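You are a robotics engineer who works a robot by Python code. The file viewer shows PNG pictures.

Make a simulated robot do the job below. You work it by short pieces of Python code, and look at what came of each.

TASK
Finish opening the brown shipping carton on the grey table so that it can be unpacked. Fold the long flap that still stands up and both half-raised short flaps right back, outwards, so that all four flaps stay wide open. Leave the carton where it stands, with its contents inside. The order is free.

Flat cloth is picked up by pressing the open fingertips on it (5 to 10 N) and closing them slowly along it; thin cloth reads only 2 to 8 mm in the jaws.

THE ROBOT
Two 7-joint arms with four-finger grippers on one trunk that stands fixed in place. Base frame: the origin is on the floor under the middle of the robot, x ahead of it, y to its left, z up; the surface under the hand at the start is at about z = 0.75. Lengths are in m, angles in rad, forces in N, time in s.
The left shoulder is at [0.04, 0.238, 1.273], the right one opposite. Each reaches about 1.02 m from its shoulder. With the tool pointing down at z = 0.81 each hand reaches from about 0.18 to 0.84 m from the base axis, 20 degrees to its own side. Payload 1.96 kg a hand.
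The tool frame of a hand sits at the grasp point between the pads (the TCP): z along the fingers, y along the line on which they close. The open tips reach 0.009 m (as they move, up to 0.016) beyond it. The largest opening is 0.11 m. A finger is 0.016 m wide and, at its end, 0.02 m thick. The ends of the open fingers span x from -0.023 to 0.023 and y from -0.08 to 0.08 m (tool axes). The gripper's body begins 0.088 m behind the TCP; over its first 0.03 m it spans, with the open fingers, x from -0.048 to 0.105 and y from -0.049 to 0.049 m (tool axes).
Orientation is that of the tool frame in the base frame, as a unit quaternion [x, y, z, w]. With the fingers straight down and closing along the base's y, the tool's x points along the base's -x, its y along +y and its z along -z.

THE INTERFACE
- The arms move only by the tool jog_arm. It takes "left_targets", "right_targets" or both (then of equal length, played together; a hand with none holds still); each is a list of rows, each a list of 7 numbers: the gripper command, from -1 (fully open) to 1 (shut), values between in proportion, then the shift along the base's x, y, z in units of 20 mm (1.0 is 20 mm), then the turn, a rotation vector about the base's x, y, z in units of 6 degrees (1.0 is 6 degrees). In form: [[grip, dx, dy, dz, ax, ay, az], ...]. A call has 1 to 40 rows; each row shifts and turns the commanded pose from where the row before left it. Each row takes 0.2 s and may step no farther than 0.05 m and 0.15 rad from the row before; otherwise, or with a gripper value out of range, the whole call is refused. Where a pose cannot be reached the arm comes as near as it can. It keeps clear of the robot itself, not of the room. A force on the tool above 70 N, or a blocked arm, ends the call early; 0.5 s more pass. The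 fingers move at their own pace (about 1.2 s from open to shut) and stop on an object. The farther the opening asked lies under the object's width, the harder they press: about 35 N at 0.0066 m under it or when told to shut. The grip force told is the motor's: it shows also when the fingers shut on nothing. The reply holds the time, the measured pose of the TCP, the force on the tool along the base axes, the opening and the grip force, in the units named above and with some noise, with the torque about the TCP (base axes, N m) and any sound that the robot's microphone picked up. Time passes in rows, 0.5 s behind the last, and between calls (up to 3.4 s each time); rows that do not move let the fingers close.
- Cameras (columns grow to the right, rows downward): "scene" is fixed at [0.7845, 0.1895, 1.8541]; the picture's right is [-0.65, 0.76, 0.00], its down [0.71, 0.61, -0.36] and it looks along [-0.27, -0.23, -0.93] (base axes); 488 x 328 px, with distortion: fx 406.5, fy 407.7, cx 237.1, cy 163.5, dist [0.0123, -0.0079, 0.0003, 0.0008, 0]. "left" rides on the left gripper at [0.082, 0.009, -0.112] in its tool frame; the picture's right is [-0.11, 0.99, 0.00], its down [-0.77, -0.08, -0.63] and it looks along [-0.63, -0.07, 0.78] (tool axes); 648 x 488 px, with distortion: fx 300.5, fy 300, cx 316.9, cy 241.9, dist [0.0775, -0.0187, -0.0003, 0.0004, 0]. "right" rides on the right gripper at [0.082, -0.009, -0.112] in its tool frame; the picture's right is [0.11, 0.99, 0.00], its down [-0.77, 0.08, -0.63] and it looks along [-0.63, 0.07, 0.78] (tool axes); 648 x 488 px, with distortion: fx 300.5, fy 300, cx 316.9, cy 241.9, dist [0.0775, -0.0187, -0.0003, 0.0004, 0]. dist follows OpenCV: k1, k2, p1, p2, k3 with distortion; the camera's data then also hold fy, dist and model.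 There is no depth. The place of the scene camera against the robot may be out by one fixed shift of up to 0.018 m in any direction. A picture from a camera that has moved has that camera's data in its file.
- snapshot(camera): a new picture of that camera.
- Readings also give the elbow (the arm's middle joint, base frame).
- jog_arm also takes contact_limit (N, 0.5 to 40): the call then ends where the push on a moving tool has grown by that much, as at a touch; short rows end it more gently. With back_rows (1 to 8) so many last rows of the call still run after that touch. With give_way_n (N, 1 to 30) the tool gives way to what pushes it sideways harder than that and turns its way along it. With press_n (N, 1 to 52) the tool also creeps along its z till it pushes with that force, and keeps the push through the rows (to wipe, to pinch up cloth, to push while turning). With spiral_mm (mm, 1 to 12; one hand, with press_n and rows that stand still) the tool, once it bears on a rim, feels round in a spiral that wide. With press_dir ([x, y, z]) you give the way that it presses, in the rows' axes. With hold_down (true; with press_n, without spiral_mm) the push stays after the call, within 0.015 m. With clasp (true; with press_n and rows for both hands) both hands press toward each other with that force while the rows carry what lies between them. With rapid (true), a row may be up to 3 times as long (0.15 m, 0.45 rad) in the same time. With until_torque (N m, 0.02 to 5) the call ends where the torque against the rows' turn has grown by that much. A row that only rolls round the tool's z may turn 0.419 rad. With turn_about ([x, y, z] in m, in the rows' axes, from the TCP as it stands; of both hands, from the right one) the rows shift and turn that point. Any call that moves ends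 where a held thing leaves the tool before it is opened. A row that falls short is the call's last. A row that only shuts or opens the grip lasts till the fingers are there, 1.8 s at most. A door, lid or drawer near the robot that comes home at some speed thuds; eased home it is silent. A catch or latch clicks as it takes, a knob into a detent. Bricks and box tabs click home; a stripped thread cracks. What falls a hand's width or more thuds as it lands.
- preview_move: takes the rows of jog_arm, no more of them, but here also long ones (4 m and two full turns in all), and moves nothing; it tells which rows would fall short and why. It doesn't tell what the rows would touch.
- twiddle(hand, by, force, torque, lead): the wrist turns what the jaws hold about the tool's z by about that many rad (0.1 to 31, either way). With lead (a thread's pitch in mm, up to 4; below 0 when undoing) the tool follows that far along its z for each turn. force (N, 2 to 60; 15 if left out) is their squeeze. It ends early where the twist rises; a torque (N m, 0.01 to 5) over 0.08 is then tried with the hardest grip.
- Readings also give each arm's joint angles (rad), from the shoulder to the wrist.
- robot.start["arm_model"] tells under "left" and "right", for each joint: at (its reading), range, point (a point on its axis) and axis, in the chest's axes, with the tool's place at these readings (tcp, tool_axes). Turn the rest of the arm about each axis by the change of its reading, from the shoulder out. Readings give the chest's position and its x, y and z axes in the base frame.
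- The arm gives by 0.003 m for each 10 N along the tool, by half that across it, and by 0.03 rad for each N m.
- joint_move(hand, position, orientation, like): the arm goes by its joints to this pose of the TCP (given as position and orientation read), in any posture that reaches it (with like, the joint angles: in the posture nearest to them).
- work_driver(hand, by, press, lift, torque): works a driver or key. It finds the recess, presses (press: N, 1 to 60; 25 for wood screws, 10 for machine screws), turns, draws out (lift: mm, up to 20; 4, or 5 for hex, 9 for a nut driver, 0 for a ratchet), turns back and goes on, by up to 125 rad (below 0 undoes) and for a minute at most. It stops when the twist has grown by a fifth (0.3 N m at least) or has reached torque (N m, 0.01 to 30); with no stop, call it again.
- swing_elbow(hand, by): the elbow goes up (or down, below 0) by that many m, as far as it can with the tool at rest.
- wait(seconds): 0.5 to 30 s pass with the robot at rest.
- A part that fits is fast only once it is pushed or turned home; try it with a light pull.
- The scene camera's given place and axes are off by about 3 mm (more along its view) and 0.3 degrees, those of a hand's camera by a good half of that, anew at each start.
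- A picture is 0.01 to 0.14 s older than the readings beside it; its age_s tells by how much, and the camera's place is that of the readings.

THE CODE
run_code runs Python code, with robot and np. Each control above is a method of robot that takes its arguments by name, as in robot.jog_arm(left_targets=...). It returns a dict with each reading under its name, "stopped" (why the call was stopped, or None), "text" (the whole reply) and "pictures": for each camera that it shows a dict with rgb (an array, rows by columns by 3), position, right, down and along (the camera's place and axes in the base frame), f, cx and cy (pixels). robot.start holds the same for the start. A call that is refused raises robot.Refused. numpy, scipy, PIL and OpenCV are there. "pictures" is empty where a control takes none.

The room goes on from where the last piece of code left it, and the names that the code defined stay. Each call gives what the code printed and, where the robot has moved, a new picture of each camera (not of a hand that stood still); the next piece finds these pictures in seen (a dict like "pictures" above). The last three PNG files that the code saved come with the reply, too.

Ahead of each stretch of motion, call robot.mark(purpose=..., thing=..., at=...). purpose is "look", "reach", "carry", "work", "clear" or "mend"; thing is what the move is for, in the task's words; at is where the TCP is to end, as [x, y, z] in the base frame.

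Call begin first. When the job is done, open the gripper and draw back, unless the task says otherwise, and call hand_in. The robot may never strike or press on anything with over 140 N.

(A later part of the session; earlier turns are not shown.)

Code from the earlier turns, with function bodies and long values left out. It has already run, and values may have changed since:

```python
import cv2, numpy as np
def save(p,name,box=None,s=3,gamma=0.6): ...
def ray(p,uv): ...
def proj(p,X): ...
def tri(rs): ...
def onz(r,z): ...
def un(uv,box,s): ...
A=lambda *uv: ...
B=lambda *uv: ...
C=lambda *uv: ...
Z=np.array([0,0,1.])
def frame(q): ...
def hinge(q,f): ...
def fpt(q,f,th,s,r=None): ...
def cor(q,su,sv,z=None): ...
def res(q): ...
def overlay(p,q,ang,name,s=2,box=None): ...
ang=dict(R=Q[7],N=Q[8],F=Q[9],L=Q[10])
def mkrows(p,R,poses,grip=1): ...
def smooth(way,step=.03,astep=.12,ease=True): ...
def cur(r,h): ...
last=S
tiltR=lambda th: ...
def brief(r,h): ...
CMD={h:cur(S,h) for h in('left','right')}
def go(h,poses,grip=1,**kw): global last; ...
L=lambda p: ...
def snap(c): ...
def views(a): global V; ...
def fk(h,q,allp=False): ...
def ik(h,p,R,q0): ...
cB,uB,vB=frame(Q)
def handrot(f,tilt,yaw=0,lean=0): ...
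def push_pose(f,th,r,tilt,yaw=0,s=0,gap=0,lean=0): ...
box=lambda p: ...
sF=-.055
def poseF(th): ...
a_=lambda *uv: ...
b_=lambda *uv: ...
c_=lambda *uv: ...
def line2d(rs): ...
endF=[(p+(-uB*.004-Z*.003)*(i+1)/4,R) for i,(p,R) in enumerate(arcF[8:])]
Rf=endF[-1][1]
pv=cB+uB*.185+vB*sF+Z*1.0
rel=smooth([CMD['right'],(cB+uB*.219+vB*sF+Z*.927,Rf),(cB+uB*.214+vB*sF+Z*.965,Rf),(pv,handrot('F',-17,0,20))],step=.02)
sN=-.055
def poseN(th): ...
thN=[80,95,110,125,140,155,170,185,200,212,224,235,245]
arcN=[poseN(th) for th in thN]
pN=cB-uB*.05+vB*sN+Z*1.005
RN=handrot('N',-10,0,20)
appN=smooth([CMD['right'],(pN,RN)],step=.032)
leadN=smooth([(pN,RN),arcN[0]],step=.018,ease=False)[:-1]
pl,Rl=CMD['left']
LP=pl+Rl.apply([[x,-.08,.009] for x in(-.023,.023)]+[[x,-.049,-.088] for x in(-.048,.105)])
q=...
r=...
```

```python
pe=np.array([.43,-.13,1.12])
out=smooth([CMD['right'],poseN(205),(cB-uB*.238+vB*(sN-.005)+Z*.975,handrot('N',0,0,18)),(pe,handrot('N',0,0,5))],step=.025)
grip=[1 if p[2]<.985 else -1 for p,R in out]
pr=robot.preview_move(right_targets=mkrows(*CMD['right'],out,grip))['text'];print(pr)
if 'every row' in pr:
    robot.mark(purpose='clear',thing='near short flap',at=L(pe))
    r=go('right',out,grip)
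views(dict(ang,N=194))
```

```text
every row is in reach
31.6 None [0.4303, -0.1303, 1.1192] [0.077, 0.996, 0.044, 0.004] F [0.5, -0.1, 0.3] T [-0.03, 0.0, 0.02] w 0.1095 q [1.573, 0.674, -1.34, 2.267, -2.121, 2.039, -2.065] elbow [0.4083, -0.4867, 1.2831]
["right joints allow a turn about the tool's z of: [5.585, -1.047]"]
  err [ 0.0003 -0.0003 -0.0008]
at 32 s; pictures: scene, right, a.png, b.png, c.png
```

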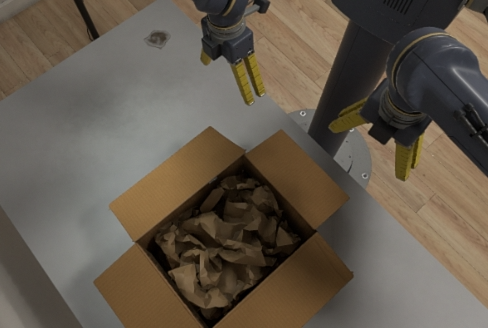

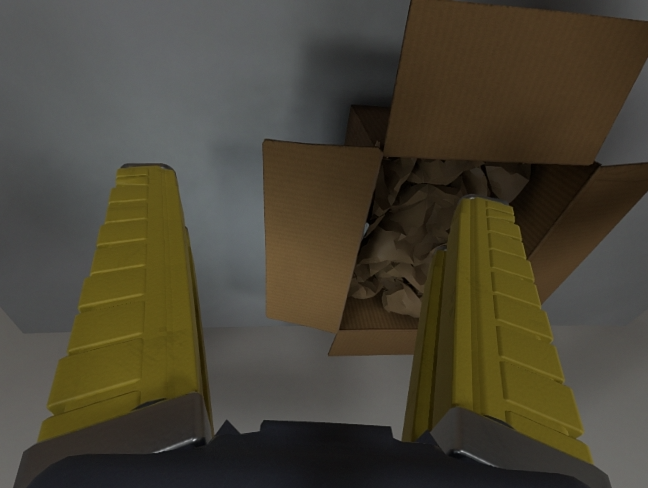

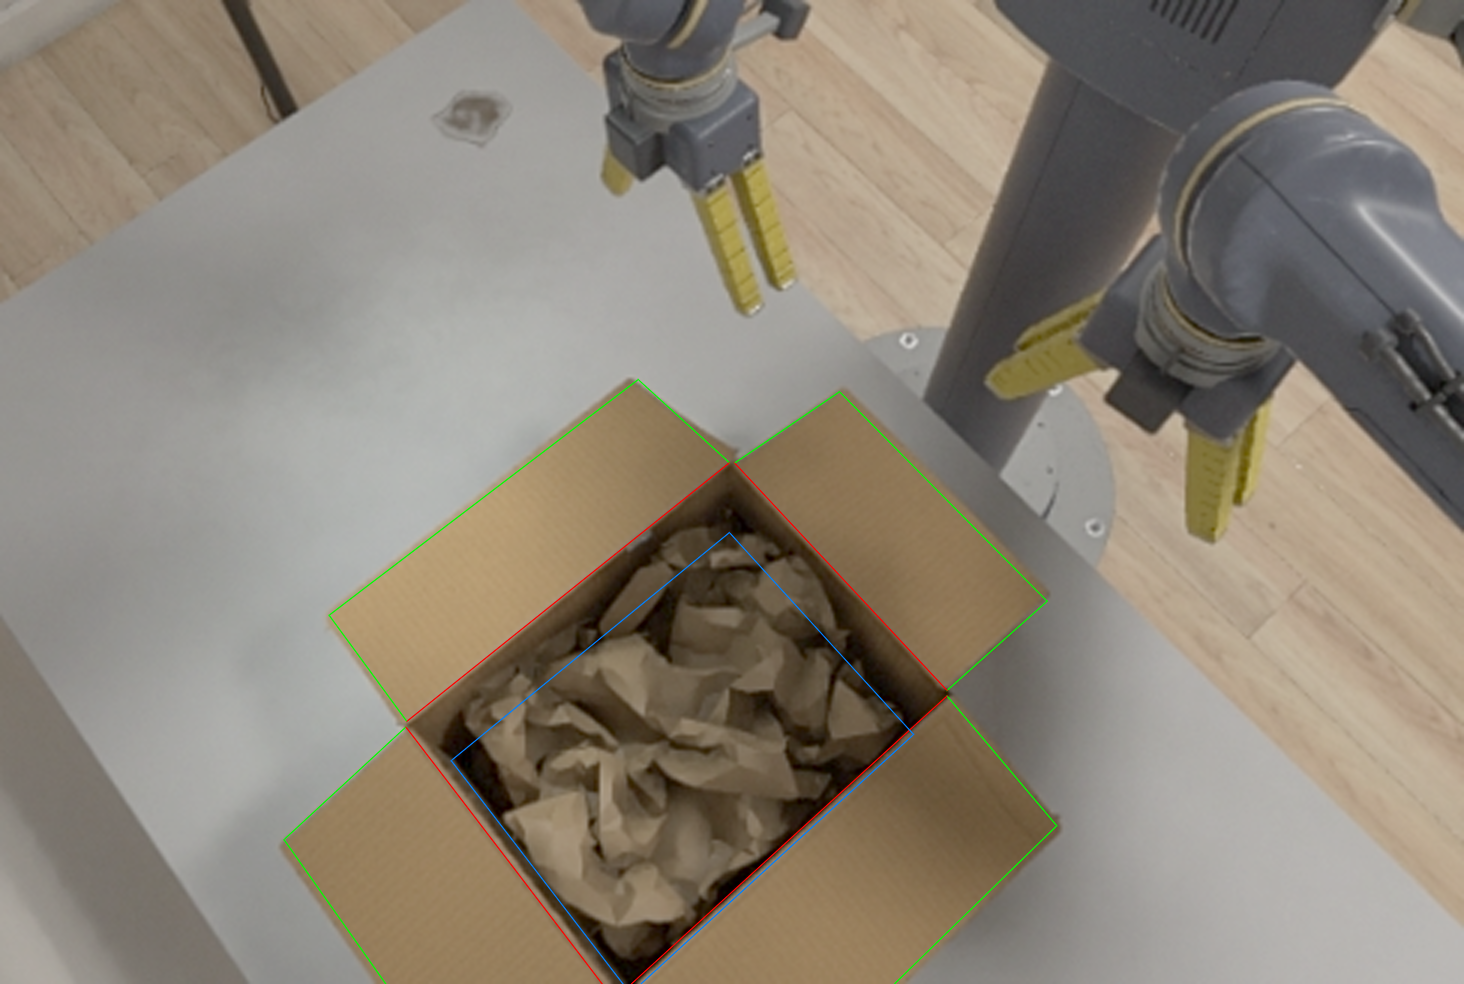

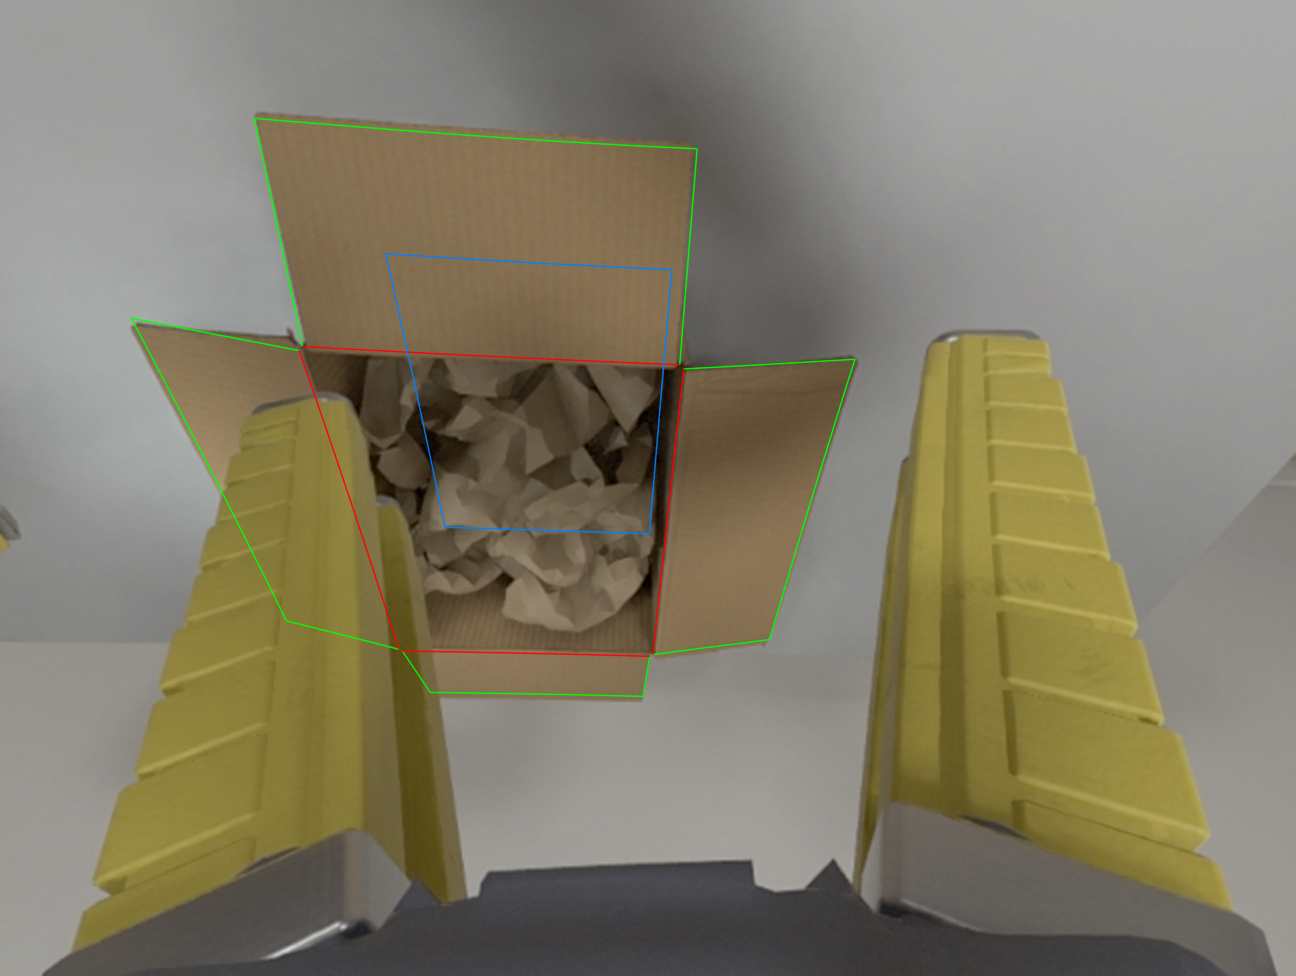

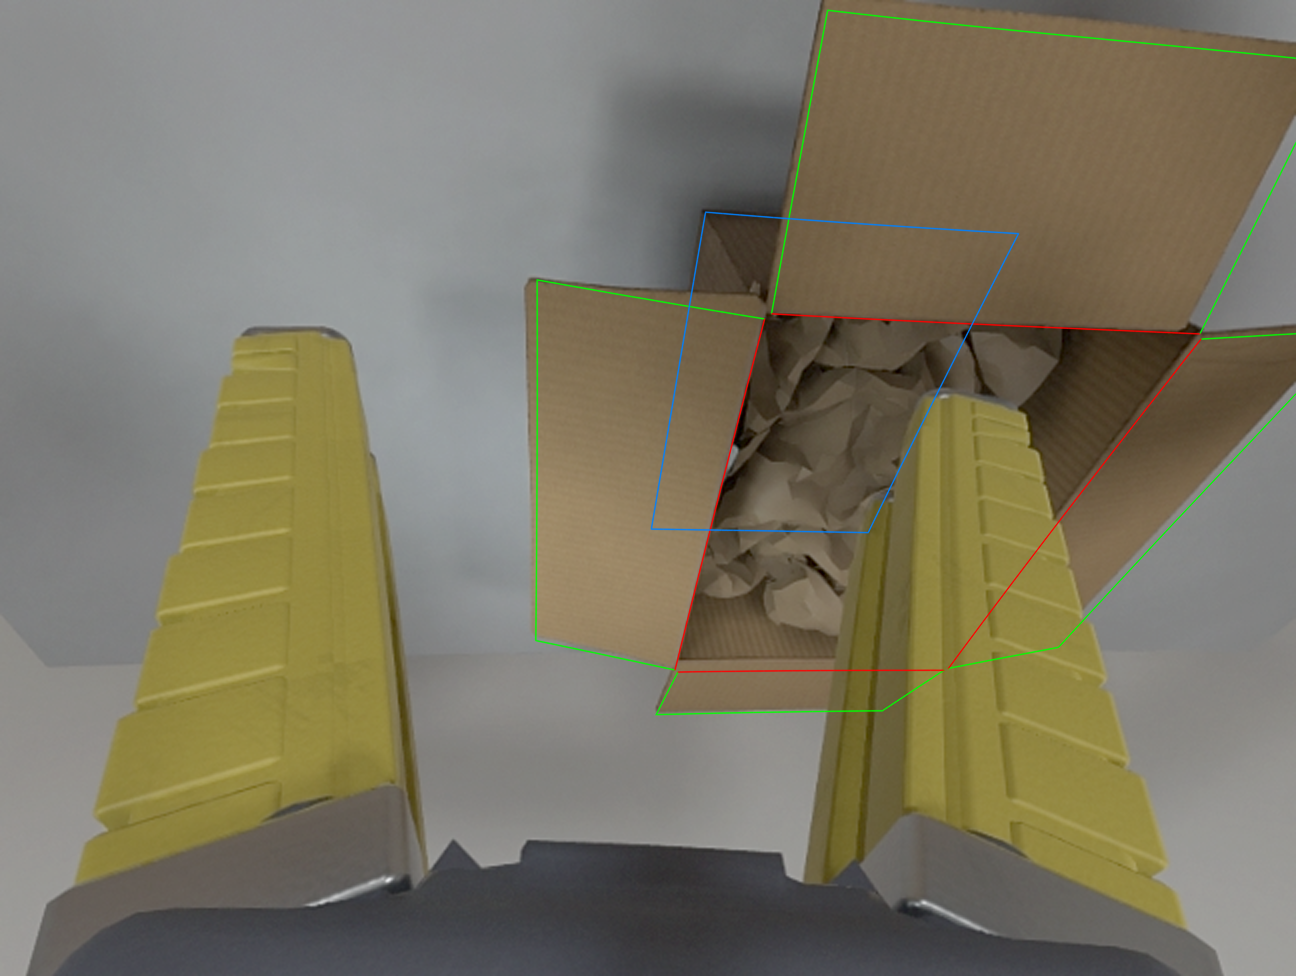

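Request:
hand_in()

```text
Handed in.
```

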